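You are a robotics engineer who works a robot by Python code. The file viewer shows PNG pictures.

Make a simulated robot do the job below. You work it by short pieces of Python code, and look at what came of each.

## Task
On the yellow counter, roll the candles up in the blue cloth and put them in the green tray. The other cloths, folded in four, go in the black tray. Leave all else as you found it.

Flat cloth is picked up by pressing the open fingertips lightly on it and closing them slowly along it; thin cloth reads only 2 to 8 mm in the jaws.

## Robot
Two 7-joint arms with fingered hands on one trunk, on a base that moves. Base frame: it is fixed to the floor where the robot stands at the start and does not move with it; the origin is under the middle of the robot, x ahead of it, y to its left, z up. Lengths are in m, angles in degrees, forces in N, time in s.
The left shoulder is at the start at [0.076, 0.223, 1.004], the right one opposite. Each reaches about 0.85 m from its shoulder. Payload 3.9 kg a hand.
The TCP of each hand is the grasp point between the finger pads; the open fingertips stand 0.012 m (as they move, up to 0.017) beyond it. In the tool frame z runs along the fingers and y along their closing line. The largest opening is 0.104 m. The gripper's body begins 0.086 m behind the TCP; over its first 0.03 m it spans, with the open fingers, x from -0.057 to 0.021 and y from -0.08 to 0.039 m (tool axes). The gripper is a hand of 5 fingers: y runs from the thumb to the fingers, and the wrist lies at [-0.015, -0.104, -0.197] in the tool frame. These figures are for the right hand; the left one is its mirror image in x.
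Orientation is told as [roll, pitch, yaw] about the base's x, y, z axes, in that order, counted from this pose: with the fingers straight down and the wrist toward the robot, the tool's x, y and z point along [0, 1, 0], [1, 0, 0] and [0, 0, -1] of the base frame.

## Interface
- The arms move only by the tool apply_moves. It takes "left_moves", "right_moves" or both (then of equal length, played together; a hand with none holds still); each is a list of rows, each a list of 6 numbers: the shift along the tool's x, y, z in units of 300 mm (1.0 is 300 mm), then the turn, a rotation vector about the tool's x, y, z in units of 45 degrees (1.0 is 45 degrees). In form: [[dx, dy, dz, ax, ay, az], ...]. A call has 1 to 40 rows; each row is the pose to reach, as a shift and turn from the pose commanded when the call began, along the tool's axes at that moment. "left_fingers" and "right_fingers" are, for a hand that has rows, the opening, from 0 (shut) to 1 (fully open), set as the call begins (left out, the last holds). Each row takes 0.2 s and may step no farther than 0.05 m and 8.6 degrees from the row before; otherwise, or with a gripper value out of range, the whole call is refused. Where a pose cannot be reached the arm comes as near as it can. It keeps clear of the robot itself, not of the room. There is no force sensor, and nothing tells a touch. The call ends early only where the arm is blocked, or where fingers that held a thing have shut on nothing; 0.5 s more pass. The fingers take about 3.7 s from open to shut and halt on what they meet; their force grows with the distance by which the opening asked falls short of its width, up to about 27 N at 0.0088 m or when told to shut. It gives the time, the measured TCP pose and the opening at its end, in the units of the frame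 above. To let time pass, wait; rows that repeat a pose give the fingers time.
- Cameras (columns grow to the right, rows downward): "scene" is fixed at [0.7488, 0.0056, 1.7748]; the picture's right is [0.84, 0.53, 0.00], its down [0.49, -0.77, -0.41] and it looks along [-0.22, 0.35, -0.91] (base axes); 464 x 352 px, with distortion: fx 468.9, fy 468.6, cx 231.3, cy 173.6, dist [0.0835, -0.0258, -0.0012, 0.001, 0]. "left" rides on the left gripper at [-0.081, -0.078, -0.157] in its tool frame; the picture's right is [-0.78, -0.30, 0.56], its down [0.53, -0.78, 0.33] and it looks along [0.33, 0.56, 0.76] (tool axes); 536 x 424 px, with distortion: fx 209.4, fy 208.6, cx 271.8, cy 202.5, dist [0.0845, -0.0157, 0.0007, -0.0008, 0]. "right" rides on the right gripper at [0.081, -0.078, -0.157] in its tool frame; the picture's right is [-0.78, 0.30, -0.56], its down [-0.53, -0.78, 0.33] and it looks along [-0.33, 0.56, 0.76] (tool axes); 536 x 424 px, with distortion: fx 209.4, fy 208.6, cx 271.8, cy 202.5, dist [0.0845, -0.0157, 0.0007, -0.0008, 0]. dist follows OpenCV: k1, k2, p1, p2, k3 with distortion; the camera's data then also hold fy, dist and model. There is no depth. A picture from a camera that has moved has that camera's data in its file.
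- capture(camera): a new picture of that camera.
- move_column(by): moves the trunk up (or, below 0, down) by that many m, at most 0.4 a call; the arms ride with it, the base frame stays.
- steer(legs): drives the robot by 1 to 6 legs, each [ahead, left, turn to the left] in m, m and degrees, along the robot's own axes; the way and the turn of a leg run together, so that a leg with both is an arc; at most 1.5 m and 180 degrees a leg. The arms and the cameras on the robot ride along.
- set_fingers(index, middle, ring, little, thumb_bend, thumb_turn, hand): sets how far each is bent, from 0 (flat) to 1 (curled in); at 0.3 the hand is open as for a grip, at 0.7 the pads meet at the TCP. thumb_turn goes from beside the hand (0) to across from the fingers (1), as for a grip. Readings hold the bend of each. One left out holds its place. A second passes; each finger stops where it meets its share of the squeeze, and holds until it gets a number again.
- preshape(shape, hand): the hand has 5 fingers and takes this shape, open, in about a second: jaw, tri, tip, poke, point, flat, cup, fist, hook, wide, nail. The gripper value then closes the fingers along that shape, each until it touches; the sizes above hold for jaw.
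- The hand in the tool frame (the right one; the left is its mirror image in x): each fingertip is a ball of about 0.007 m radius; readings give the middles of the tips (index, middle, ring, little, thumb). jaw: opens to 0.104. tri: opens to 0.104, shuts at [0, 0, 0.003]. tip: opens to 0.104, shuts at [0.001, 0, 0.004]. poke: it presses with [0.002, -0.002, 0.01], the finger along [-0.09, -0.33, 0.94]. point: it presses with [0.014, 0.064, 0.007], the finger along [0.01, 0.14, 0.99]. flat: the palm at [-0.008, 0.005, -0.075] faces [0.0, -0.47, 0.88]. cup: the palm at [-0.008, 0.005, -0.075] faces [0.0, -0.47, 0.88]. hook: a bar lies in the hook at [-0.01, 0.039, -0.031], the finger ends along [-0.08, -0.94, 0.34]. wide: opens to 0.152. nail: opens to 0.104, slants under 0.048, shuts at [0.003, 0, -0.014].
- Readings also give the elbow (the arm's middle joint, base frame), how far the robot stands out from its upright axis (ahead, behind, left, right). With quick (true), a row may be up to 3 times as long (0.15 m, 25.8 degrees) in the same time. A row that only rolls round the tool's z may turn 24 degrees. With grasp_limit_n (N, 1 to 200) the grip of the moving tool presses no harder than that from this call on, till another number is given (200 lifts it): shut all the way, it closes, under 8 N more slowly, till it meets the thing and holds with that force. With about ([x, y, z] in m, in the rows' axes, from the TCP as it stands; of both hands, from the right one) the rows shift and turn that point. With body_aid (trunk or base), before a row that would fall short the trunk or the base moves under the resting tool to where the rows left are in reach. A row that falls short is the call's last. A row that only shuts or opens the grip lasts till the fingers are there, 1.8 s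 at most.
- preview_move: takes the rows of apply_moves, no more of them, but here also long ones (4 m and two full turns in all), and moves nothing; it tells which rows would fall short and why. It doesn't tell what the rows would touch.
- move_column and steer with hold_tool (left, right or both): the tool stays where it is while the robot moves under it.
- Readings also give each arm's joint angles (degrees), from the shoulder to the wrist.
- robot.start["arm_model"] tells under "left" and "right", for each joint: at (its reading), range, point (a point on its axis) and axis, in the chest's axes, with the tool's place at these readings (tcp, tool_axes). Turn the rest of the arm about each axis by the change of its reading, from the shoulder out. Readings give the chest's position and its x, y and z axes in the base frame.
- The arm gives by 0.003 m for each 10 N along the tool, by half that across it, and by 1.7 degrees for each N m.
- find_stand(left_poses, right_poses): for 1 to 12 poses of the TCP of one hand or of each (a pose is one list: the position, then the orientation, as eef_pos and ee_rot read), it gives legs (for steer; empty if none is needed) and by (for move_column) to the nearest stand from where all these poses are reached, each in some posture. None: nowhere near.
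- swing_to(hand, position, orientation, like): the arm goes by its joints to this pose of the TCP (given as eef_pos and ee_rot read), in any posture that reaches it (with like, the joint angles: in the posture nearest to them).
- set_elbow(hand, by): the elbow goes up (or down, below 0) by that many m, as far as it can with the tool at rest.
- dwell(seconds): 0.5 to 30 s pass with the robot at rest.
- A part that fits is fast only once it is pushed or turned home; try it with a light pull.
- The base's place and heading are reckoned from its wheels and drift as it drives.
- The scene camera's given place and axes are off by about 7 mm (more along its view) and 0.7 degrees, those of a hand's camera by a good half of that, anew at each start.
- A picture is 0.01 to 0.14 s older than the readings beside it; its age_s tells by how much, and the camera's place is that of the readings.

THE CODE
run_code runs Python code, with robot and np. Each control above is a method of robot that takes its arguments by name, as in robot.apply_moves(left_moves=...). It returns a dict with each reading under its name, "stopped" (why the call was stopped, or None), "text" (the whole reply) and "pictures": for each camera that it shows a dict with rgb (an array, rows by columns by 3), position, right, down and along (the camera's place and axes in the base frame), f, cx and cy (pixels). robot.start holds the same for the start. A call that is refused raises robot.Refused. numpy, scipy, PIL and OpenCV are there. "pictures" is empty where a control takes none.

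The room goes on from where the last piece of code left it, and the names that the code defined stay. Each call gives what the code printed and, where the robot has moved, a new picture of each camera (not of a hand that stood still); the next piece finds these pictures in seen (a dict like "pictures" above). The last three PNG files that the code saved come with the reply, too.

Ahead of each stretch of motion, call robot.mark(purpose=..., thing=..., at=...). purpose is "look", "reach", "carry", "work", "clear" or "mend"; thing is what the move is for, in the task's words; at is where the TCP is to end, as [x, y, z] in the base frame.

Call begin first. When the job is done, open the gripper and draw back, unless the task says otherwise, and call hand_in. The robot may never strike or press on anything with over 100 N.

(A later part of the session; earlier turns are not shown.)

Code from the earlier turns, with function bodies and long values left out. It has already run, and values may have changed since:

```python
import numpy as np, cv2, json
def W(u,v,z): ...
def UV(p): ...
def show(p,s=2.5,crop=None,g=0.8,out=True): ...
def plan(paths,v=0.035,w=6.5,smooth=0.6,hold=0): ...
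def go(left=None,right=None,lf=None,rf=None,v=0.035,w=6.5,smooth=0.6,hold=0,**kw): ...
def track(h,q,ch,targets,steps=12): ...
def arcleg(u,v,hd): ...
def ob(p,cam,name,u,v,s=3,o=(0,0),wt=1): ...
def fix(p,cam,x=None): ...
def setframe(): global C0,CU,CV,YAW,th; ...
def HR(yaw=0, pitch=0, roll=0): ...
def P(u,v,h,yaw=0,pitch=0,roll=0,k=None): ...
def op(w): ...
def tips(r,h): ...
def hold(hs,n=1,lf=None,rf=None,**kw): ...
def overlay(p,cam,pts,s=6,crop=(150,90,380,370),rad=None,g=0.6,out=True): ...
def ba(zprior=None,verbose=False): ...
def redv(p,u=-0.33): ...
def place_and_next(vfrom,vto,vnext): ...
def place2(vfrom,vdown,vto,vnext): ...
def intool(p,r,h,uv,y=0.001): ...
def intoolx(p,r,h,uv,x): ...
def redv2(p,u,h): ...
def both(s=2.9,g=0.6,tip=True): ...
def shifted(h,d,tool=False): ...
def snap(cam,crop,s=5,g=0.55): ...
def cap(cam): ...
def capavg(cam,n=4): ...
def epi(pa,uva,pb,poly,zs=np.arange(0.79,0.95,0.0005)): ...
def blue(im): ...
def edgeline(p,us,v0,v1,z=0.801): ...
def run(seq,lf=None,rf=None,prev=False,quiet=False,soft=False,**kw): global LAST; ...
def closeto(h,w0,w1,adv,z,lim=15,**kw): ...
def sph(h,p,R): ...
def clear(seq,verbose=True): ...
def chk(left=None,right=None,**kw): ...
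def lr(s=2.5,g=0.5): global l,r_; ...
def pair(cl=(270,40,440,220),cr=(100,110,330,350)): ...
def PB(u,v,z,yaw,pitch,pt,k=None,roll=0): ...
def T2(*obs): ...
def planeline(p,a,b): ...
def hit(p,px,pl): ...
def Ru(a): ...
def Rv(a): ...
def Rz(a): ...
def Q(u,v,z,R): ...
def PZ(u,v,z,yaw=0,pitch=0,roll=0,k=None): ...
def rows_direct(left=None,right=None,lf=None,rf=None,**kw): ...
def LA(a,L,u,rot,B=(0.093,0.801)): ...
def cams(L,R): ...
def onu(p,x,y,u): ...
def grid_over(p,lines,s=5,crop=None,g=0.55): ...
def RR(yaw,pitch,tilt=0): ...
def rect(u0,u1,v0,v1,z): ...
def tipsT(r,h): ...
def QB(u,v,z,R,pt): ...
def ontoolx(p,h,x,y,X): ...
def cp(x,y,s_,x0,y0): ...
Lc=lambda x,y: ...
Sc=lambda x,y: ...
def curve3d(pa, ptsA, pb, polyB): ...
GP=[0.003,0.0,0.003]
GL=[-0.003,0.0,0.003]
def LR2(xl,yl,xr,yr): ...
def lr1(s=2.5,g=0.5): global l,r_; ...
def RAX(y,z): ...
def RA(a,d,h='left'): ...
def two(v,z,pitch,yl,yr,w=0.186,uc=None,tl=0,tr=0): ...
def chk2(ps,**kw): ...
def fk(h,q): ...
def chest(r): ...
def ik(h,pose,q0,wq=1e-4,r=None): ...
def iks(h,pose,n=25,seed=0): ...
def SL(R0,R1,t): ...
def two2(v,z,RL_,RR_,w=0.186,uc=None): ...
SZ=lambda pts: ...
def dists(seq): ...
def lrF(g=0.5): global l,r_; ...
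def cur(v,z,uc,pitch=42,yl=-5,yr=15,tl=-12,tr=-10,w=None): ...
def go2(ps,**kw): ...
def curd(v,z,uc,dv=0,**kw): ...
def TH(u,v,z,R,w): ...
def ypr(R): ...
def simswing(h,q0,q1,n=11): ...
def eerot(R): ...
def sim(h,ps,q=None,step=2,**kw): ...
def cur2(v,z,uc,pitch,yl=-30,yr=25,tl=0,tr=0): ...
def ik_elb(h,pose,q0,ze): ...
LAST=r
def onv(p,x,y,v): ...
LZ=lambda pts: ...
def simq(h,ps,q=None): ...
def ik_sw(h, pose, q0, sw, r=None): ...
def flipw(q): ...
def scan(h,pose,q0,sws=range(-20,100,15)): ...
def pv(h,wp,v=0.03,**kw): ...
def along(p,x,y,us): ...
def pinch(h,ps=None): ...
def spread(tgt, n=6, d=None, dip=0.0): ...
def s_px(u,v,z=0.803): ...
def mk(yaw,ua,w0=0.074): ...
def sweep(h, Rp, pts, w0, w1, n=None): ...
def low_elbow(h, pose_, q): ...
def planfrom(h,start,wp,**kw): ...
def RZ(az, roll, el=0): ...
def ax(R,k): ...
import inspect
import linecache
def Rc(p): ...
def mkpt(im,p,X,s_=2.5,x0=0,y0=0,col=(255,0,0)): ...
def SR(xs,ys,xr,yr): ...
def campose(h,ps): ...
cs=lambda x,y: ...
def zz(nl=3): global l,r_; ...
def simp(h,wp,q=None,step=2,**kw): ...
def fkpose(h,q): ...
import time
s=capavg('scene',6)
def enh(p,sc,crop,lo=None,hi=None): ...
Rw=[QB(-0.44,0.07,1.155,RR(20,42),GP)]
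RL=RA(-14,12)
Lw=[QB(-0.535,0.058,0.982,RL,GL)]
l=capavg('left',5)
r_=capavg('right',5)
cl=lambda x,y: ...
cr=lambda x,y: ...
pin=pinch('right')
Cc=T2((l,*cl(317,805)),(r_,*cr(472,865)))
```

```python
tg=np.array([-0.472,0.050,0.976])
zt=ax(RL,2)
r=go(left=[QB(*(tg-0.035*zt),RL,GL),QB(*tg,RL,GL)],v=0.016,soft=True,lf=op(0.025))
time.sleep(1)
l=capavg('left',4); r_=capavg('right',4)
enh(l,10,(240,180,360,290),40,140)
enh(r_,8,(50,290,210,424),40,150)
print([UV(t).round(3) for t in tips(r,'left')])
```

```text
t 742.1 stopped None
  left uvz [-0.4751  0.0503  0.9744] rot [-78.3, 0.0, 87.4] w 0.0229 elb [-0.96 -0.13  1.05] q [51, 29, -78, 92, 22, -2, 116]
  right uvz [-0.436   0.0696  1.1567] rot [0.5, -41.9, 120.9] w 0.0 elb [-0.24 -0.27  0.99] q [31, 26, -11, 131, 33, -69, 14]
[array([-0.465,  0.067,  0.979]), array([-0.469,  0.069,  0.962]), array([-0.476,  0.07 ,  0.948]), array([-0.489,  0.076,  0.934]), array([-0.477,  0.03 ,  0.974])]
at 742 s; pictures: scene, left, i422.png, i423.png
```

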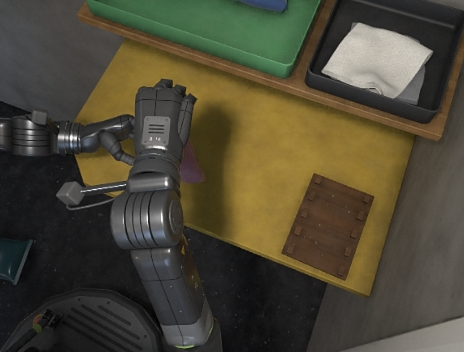

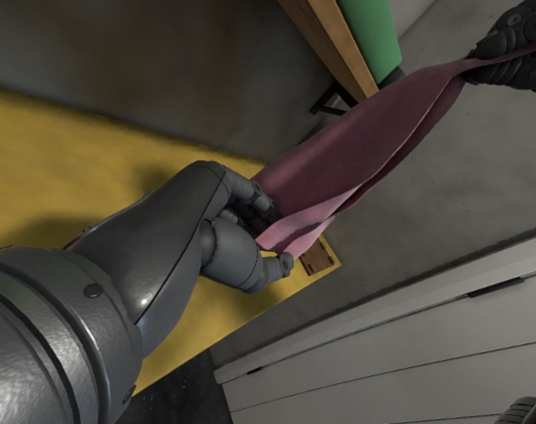

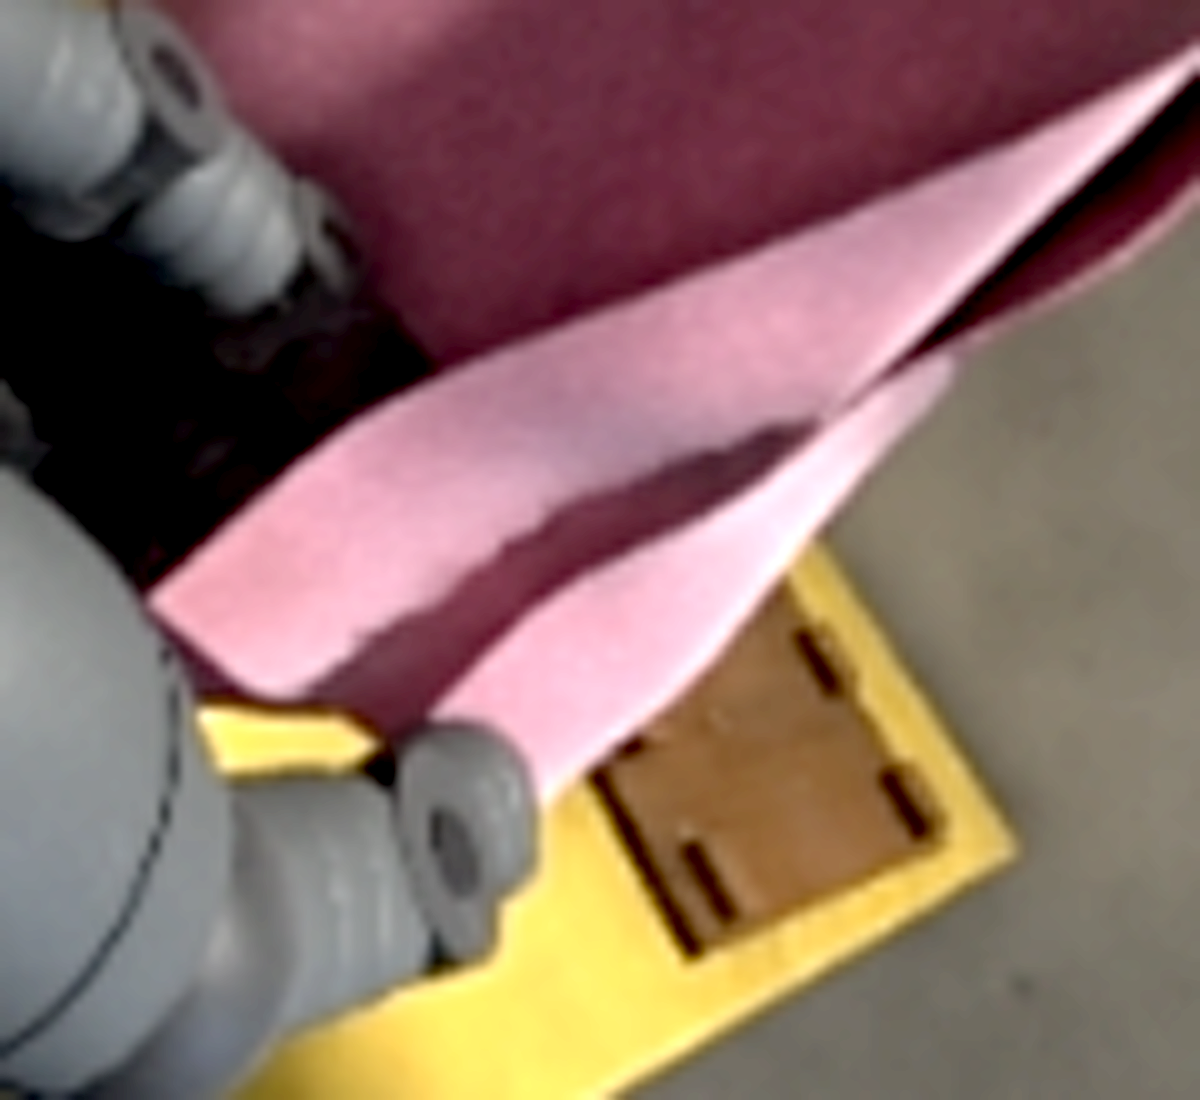

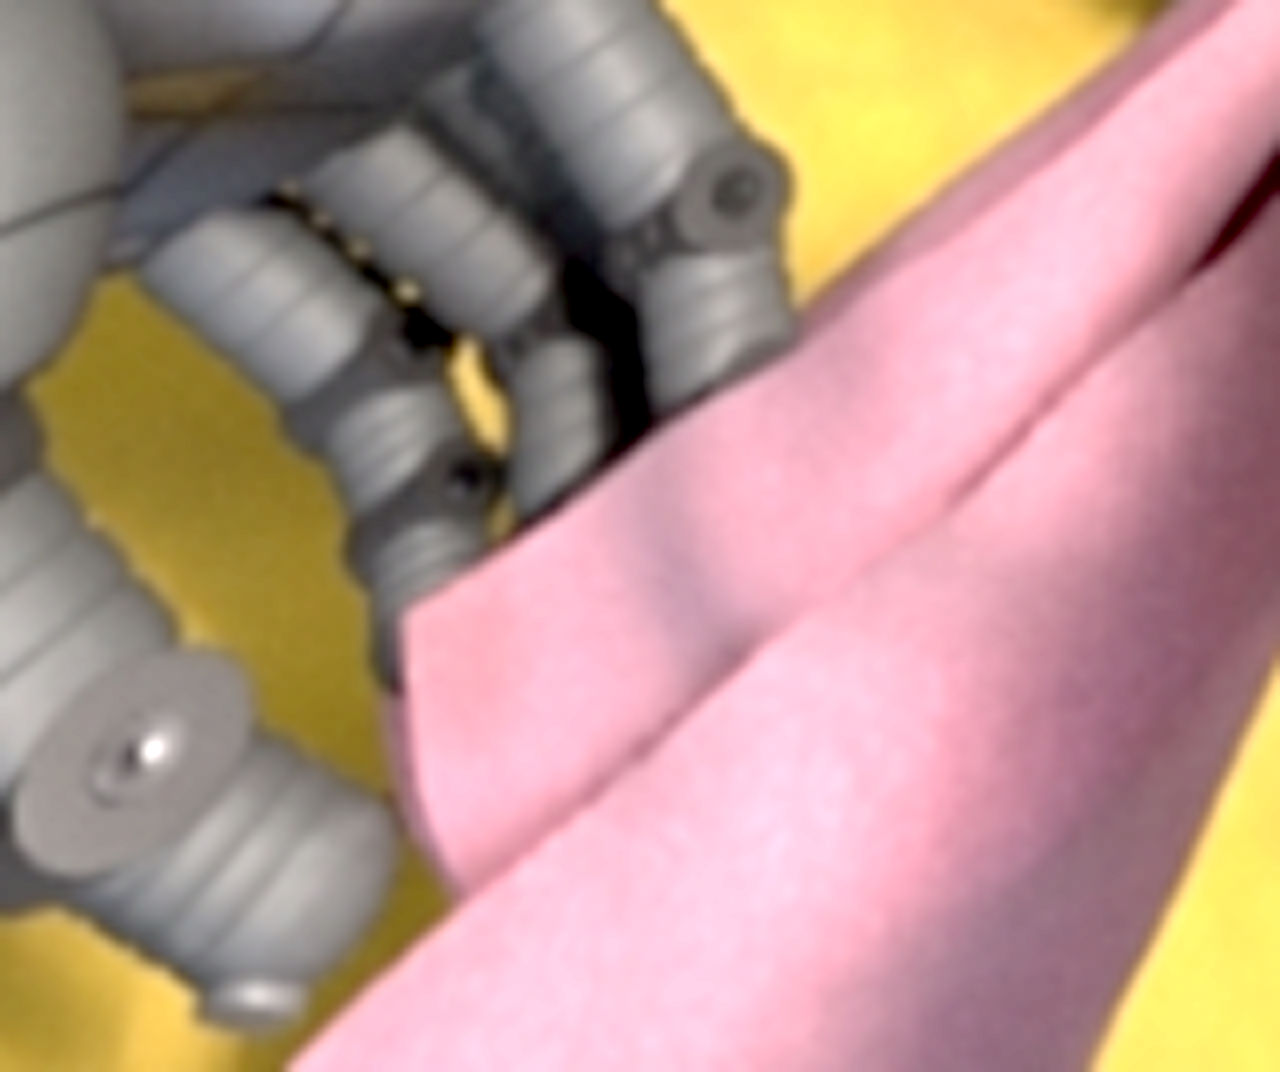

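```python
seq={'left':[QB(*(tg+0.0005*i*zt+np.array([0,0.0005*i,0])),RL,GL) for i in range(1,6)]}
r=run(seq,lf=0,soft=True,grasp_limit_n=25)
l=capavg('left',4); r_=capavg('right',4)
enh(l,10,(240,180,360,290),40,140)
enh(r_,8,(50,290,210,424),40,150)
print(np.linalg.norm(pinch('left')-pinch('right')),pinch('left'),pinch('right'))
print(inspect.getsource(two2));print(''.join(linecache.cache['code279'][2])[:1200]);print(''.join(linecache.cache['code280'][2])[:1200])
```

```text
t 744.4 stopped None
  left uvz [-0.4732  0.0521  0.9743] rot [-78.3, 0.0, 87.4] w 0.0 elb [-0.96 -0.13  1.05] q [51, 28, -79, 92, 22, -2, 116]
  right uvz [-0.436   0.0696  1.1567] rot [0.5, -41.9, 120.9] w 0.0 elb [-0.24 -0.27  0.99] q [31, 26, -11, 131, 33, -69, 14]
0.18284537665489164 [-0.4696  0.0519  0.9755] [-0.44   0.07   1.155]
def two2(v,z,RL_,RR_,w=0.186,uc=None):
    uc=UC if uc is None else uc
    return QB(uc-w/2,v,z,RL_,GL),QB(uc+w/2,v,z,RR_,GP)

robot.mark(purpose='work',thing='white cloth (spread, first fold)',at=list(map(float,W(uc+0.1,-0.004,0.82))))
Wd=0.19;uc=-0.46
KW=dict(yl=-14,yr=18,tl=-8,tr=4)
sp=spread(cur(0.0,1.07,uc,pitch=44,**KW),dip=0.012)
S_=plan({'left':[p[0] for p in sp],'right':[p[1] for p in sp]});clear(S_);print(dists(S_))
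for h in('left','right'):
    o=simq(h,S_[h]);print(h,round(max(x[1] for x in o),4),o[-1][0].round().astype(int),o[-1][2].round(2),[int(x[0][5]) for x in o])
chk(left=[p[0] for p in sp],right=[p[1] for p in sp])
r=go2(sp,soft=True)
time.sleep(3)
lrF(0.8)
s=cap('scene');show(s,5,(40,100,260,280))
at 745 s; pictures: scene, left, i424.png, i425.png
```

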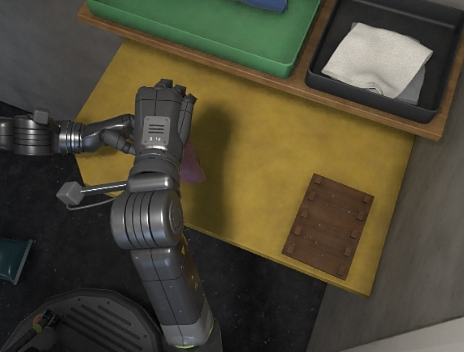

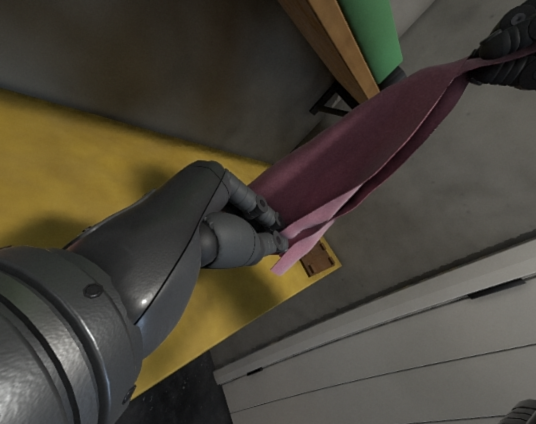

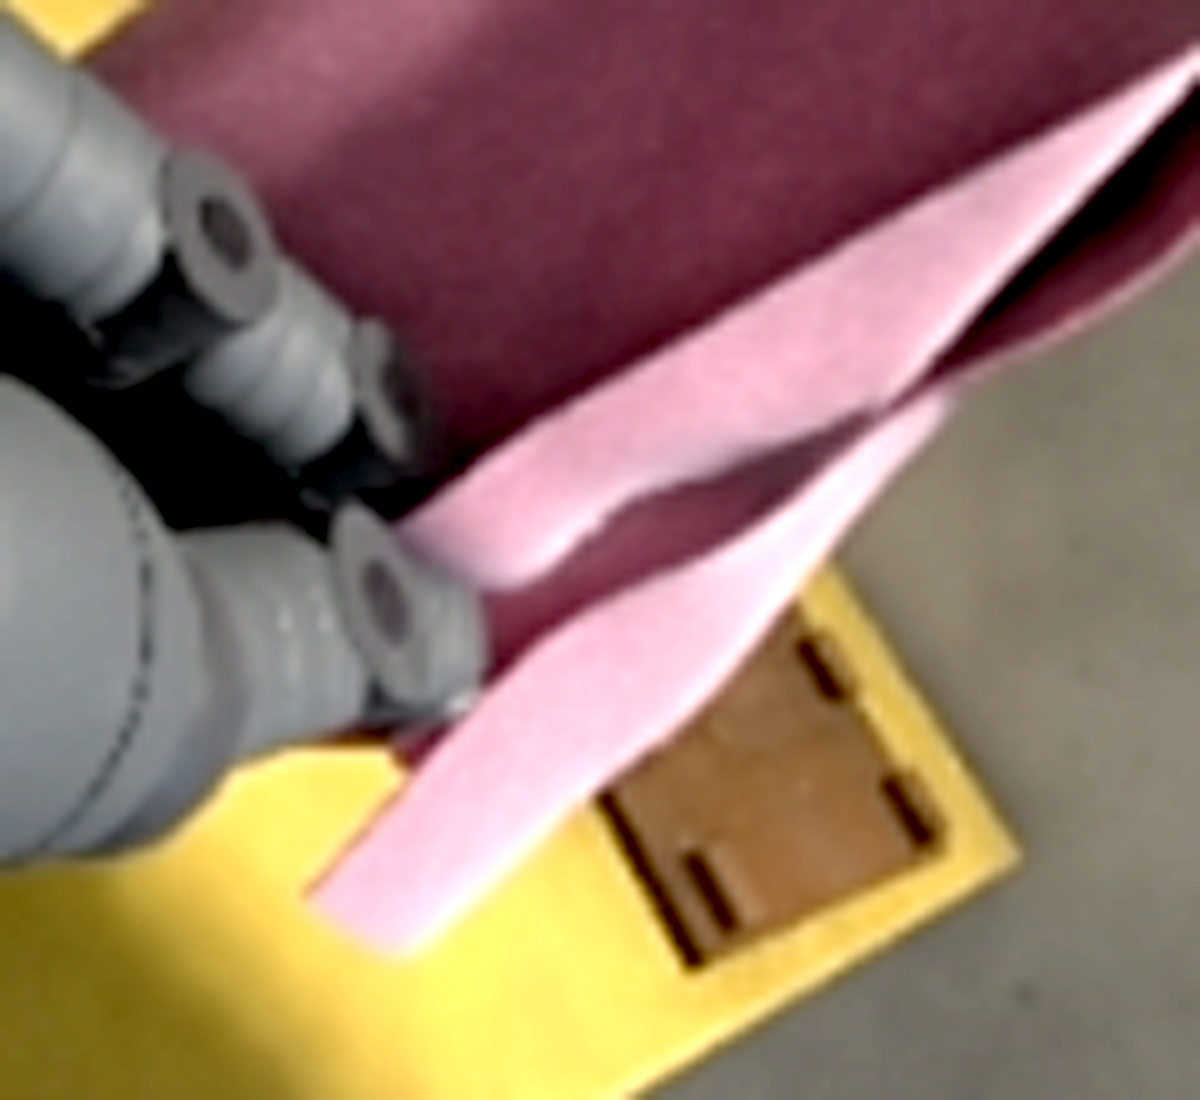

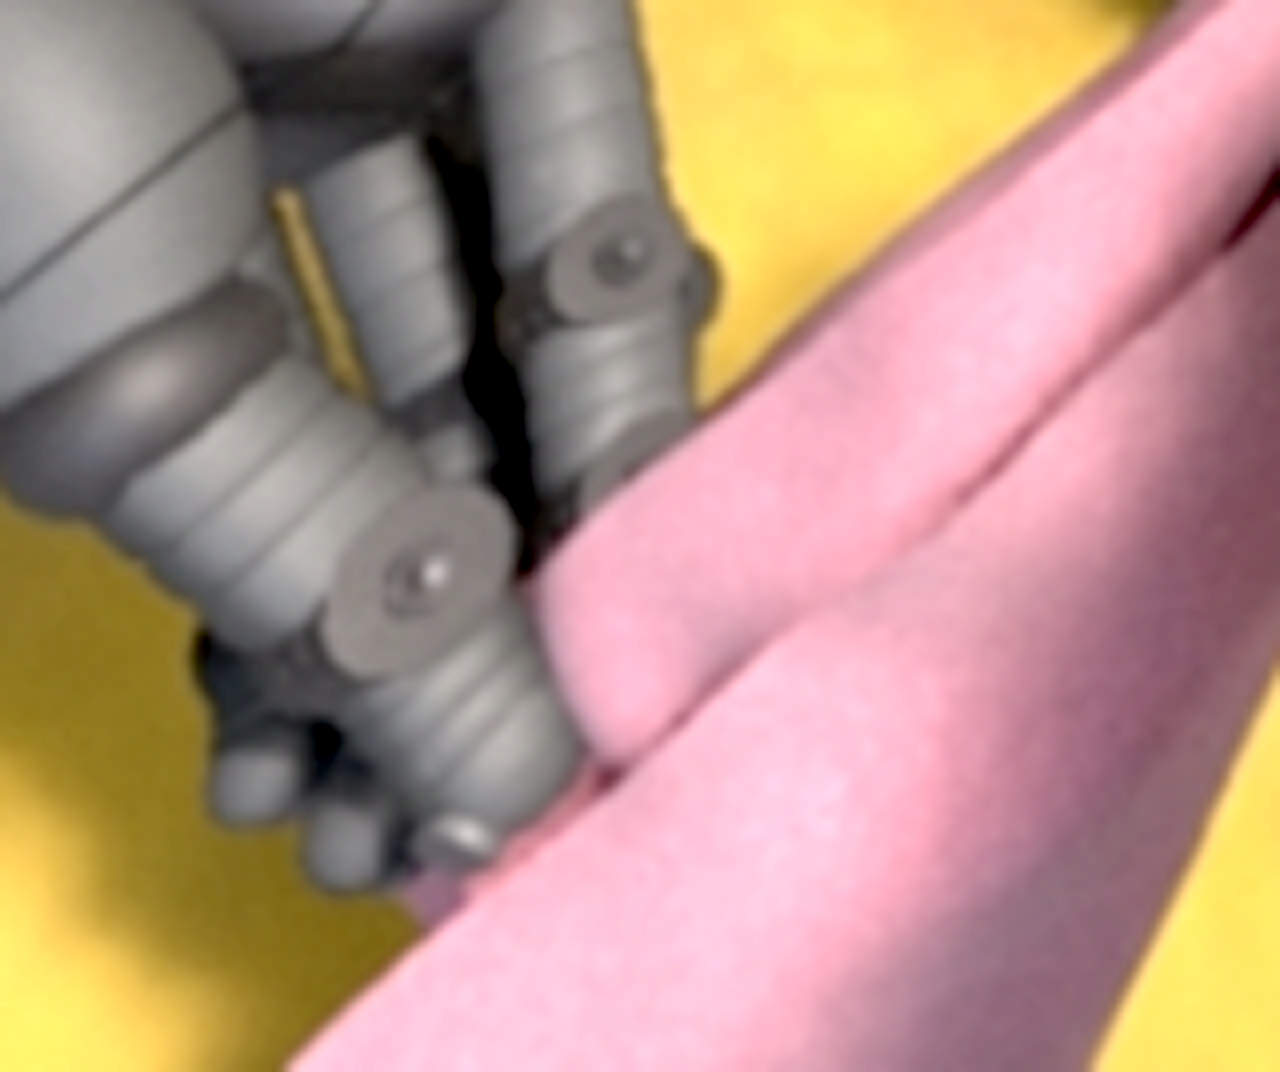

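```python
Wd=0.174;uc=-0.46
KW=dict(yl=-14,yr=18,tl=-8,tr=4)
sp=spread(cur(0.0,1.075,uc,pitch=44,**KW),dip=0.012)
S_=plan({'left':[p[0] for p in sp],'right':[p[1] for p in sp]});clear(S_);print(dists(S_))
for h in('left','right'):
    o=simq(h,S_[h]);print(h,round(max(x[1] for x in o),4),o[-1][0].round().astype(int),o[-1][2].round(2),[x[0][4:6].round().astype(int).tolist() for x in o])
chk(left=[p[0] for p in sp],right=[p[1] for p in sp])
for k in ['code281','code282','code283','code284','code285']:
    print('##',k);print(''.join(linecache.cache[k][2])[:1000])
```

```text
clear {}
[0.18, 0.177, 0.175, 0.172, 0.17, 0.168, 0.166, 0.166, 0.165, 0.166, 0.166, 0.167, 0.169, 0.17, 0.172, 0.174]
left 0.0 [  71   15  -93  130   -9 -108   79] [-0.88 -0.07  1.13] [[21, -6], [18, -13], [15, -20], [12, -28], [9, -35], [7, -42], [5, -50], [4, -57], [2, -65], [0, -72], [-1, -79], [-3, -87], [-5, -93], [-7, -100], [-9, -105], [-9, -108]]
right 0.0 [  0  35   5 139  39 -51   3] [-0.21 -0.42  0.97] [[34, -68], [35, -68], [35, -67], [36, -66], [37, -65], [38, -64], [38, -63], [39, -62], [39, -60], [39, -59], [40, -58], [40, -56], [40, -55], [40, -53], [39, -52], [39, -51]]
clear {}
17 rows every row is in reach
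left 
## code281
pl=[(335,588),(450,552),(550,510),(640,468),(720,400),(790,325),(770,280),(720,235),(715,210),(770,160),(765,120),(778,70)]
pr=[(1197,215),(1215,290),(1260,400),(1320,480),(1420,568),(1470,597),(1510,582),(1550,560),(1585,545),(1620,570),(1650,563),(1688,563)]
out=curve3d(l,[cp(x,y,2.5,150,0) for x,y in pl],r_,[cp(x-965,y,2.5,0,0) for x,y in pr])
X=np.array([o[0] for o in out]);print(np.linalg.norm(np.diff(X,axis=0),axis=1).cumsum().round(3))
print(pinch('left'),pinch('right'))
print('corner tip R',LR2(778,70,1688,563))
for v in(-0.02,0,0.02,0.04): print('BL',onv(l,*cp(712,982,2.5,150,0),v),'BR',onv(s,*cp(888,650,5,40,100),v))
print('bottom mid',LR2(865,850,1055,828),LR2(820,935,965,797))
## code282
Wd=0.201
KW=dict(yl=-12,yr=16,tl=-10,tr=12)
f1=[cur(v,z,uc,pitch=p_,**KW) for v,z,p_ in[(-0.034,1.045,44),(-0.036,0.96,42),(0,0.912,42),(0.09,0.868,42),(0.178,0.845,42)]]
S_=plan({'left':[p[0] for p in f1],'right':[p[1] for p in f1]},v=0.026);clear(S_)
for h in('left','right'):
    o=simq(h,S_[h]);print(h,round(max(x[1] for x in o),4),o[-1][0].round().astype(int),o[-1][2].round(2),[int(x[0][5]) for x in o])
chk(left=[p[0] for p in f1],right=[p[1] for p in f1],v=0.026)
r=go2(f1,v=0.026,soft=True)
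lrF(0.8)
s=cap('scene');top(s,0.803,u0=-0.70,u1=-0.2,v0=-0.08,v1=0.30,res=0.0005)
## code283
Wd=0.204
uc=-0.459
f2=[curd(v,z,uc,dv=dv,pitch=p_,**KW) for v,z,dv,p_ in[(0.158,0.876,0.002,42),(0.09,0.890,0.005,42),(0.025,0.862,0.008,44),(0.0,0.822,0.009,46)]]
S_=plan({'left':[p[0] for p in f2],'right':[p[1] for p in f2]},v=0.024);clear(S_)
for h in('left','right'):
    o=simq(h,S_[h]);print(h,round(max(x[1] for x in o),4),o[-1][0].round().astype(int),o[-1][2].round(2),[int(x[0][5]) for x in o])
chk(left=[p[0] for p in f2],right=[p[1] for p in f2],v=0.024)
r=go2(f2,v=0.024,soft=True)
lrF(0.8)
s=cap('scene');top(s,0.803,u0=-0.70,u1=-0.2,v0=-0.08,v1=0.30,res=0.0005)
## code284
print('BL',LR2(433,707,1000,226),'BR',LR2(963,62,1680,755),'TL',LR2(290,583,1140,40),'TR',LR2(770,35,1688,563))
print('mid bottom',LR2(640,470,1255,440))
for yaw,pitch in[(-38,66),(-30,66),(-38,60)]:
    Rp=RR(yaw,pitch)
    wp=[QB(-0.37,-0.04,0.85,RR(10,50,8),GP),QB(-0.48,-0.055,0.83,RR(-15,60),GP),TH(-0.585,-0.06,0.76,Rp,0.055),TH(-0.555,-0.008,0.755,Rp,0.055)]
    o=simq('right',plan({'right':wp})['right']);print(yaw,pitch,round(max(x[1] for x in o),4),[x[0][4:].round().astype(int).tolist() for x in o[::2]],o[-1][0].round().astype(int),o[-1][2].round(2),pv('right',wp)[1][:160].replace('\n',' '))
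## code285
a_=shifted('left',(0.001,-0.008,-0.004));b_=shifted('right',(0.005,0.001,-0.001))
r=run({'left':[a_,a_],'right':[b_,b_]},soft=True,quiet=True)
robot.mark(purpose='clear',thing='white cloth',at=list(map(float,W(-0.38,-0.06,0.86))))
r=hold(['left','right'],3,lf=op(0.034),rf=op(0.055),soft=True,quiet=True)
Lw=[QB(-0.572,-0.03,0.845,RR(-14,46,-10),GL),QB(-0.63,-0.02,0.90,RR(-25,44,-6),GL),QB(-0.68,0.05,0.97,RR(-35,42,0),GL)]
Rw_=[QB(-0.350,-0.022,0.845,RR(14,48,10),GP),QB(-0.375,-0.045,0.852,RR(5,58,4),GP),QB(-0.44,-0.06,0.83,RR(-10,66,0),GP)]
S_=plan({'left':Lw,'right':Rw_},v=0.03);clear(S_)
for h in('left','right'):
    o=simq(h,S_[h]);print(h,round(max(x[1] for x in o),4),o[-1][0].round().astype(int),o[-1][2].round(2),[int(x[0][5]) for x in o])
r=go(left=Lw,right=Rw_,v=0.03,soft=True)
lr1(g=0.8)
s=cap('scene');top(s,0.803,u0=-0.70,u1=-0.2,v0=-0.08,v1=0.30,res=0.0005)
at 745 s; pictures: scene
```

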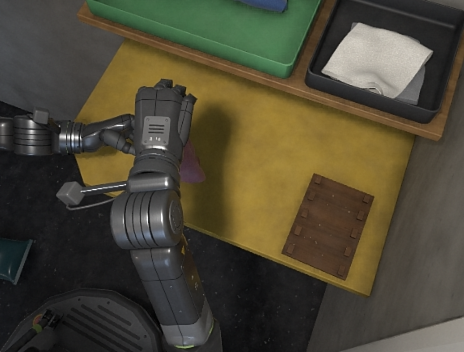

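```python
sp=spread(cur(0.0,1.065,uc,pitch=45,**KW),dip=0.012)
KW1=dict(yl=-12,yr=16,tl=-10,tr=12)
f1=[cur(v,z,uc,pitch=p_,**KW1) for v,z,p_ in[(-0.034,1.04,45),(-0.036,0.96,42),(0,0.912,42),(0.09,0.868,42),(0.17,0.845,42)]]
chk(left=[p[0] for p in sp+f1],right=[p[1] for p in sp+f1])
robot.mark(purpose='work',thing='pink cloth (spread, first fold)',at=list(map(float,W(uc+0.09,-0.004,0.82))))
r=go2(sp,soft=True,v=0.03,w=6)
time.sleep(3)
lrF(0.8)
s=cap('scene');show(s,5,(40,100,260,280))
```

```text
clear {'hands': (0.02, 19, (5, 5))}
28 rows every row is in reach
left 
t 749.7 stopped None
  left uvz [-0.5502 -0.002   1.068 ] rot [10.5, -42.4, 80.1] w 0.0 elb [-0.88 -0.07  1.12] q [70, 15, -95, 129, -12, -108, 80]
  right uvz [-0.3692 -0.0007  1.067 ] rot [-5.3, -43.4, 123.0] w 0.0 elb [-0.21 -0.43  0.97] q [-3, 35, 5, 138, 39, -47, 2]
at 751 s; pictures: scene, right, left, i426.png, im427.png
```

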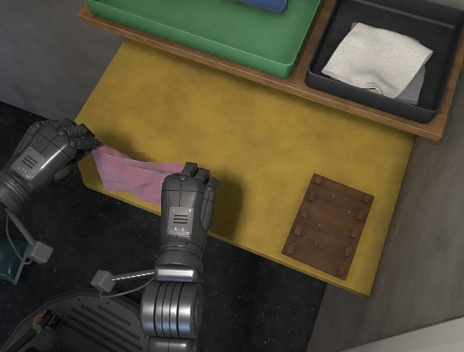

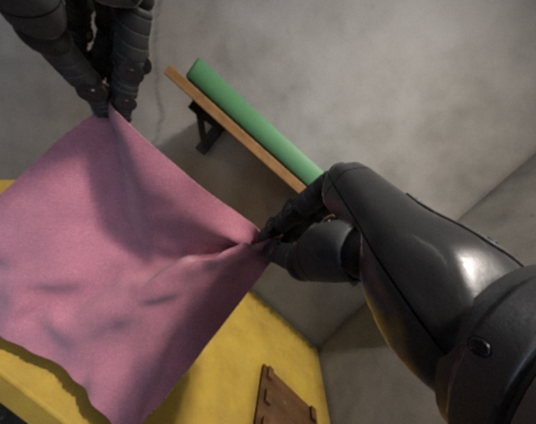

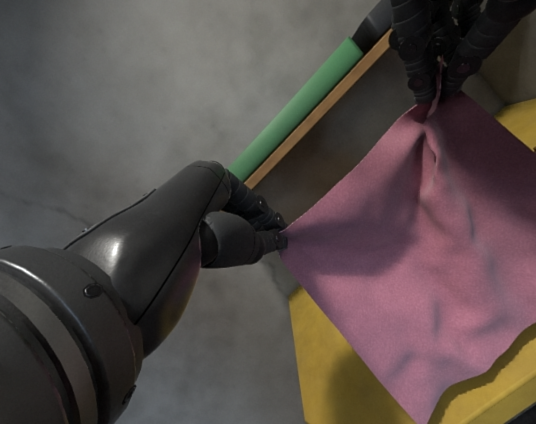

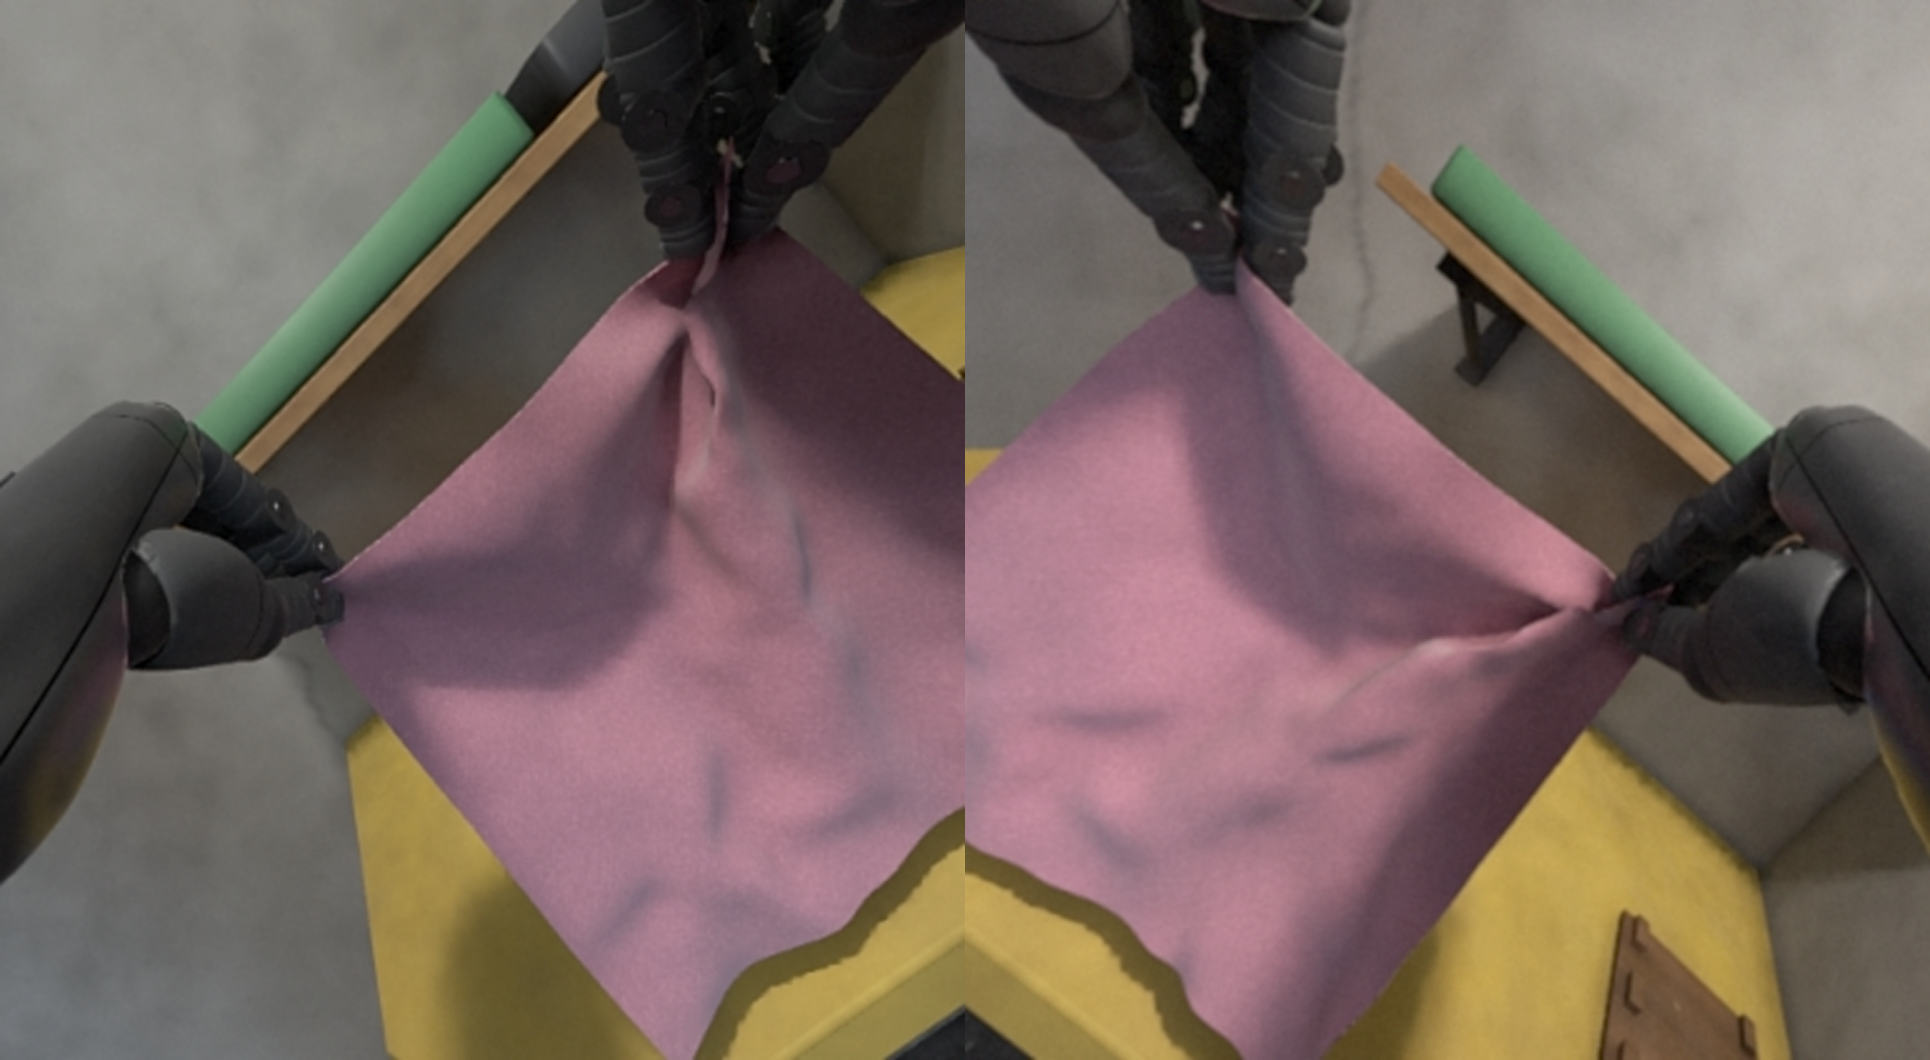

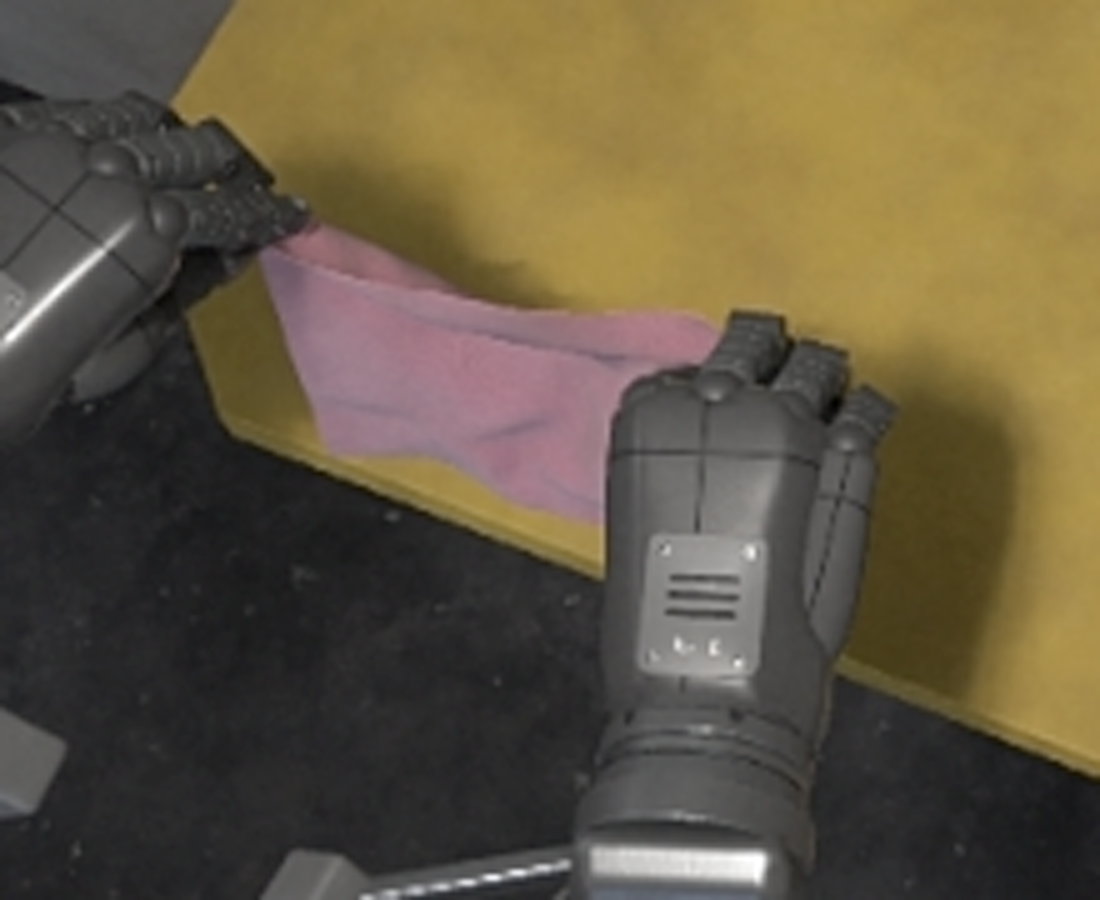

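```python
l=capavg('left',8); r_=capavg('right',8); s=capavg('scene',3)
enh(l,9,(370,50,490,200),30,130)
enh(r_,10,(170,205,300,300),30,130)
pl=[(335,578),(420,505),(520,410),(600,320),(665,262)]
pr=[(1240,258),(1290,310),(1400,410),(1500,495),(1570,548),(1612,578)]
out=curve3d(l,[cp(x,y,2.5,150,0) for x,y in pl],r_,[cp(x-965,y,2.5,0,0) for x,y in pr])
print('tipR',LR2(728,148,1670,590),'pleat',LR2(685,318,1585,612),'kink',LR2(675,490,1440,645))
print('BL',T2((l,*cp(680,1075,2.5,150,0)),(s,*cp(328,455,5,40,100))))
print('bottom mid',curve3d(l,[cp(x,y,2.5,150,0) for x,y in [(750,972),(850,920),(930,830)]],r_,[cp(x-965,y,2.5,0,0) for x,y in [(965,845),(1060,880),(1130,912),(1180,970),(1240,1055)]]))
```

```text
[283.5 230.7] (array([-0.5352, -0.0187,  1.0734]), 0.0001)
[317.5 201.5] (array([-0.4999, -0.0456,  1.0792]), 0.0)
[357.5 163.5] (array([-0.4738, -0.0763,  1.0881]), 0.0)
[389.5 127.5] (array([-0.4655, -0.1033,  1.0975]), 0.0)
[415.5 104.3] (array([-0.4578, -0.1085,  1.0985]), 0.0)
tipR (array([-0.3718, -0.0182,  1.0829]), [0.002, 0.002]) pleat (array([-0.3842,  0.0189,  1.0427]), [0.0007, 0.0007]) kink (array([-0.4206,  0.0298,  0.9869]), [0.002, 0.002])
BL (array([-0.5842, -0.0098,  0.8393]), [0.0015, 0.0015])
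[449.5 388.3] (array([-0.5944,  0.3373,  0.316 ]), 0.0068)
[489.5 367.5] (array([-0.4923,  0.0588,  0.7405]), 0.0)
[521.5 331.5] (array([-0.4458,  0.0181,  0.8142]), 0.0011)
bottom mid [(array([-0.5944,  0.3373,  0.316 ]), 0.0068), (array([-0.4923,  0.0588,  0.7405]), 0.0), (array([-0.4458,  0.0181,  0.8142]), 0.0011)]
at 751 s; pictures: i428.png, i429.png
```

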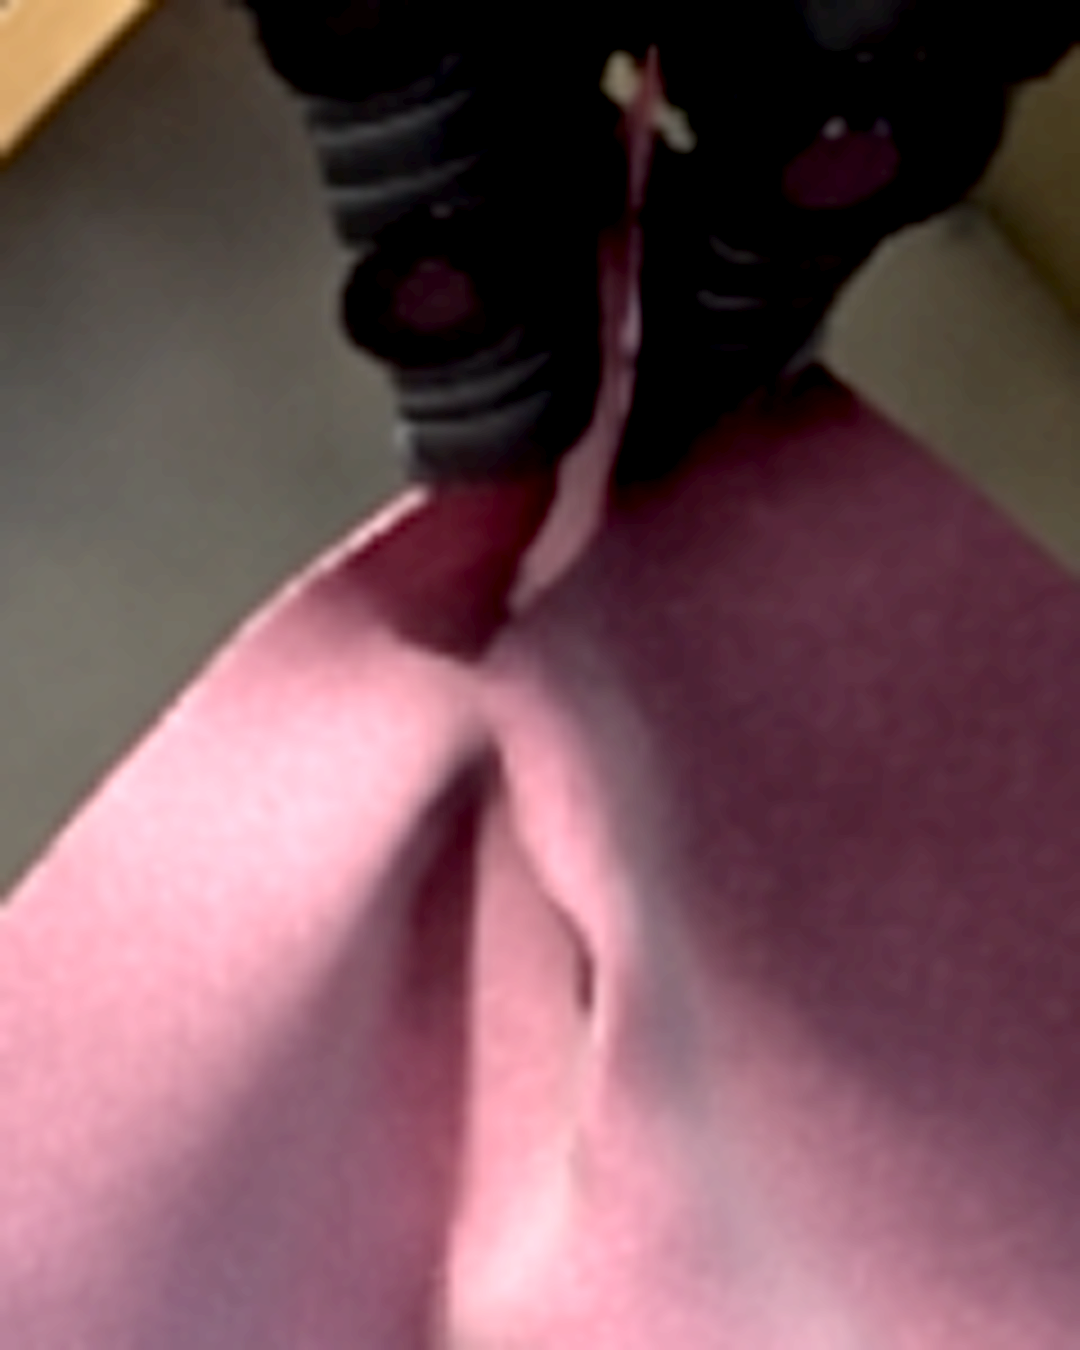

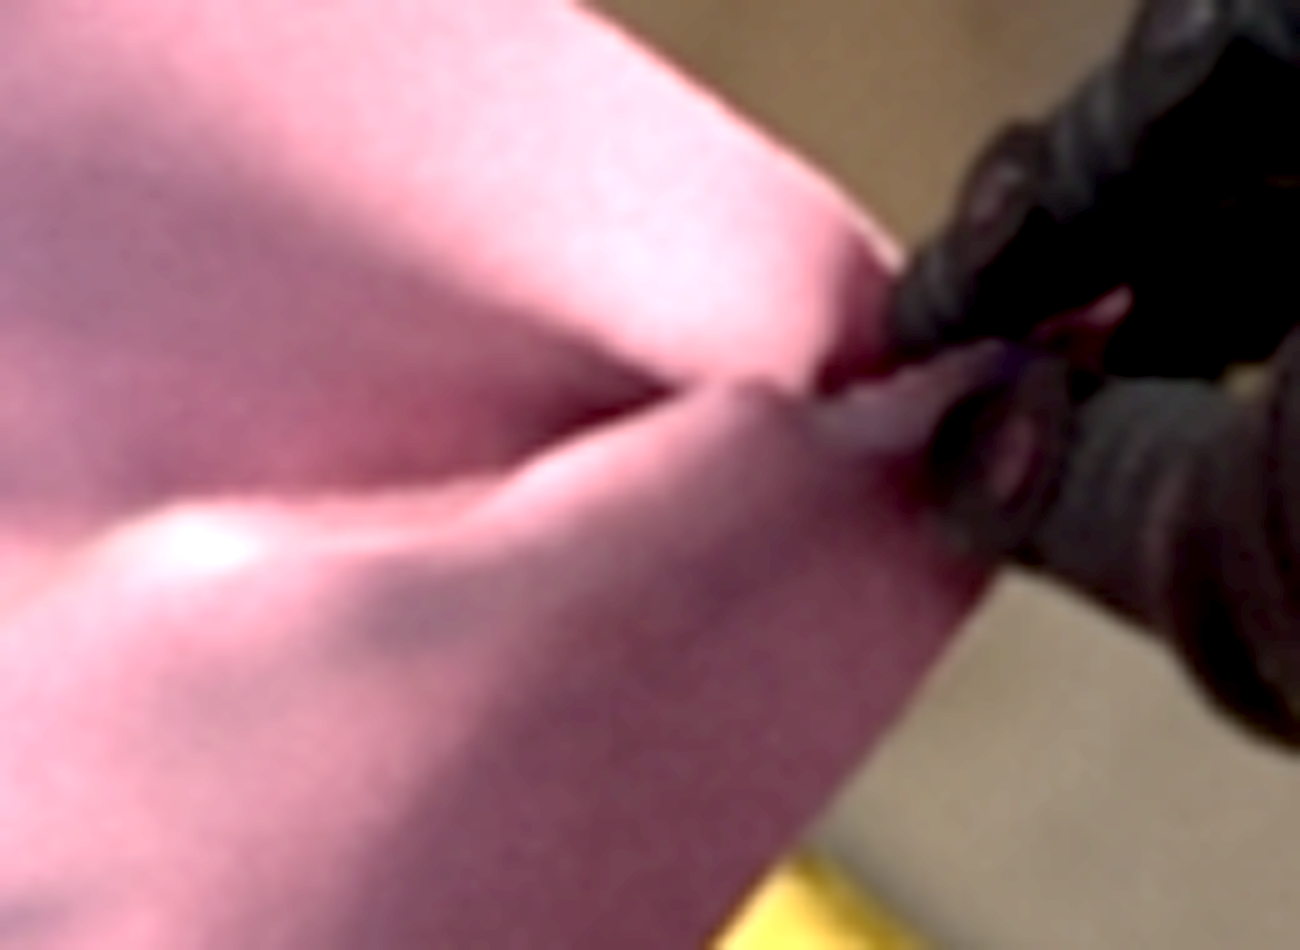

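```python
Wd=0.188
KW1=dict(yl=-12,yr=16,tl=-10,tr=8)
t1=cur(-0.032,1.045,uc,pitch=45,**KW1)
chk(left=[t1[0]],right=[t1[1]],v=0.012)
r=go2([t1],v=0.012,soft=True)
time.sleep(1.5)
lrF(0.8)
enh(r_,10,(170,205,300,300),30,130)
s=cap('scene');show(s,5,(40,100,260,280))
```

```text
clear {}
6 rows every row is in reach
left 
t 752.6 stopped None
  left uvz [-0.5569 -0.0344  1.0486] rot [12.9, -42.2, 80.7] w 0.0 elb [-0.86 -0.08  1.09] q [64, 12, -96, 131, -20, -115, 76]
  right uvz [-0.3632 -0.0338  1.0477] rot [-10.3, -42.3, 124.4] w 0.0 elb [-0.22 -0.48  0.97] q [-14, 33, 8, 143, 34, -44, -1]
at 753 s; pictures: scene, right, left, i430.png, i431.png, im432.png
```

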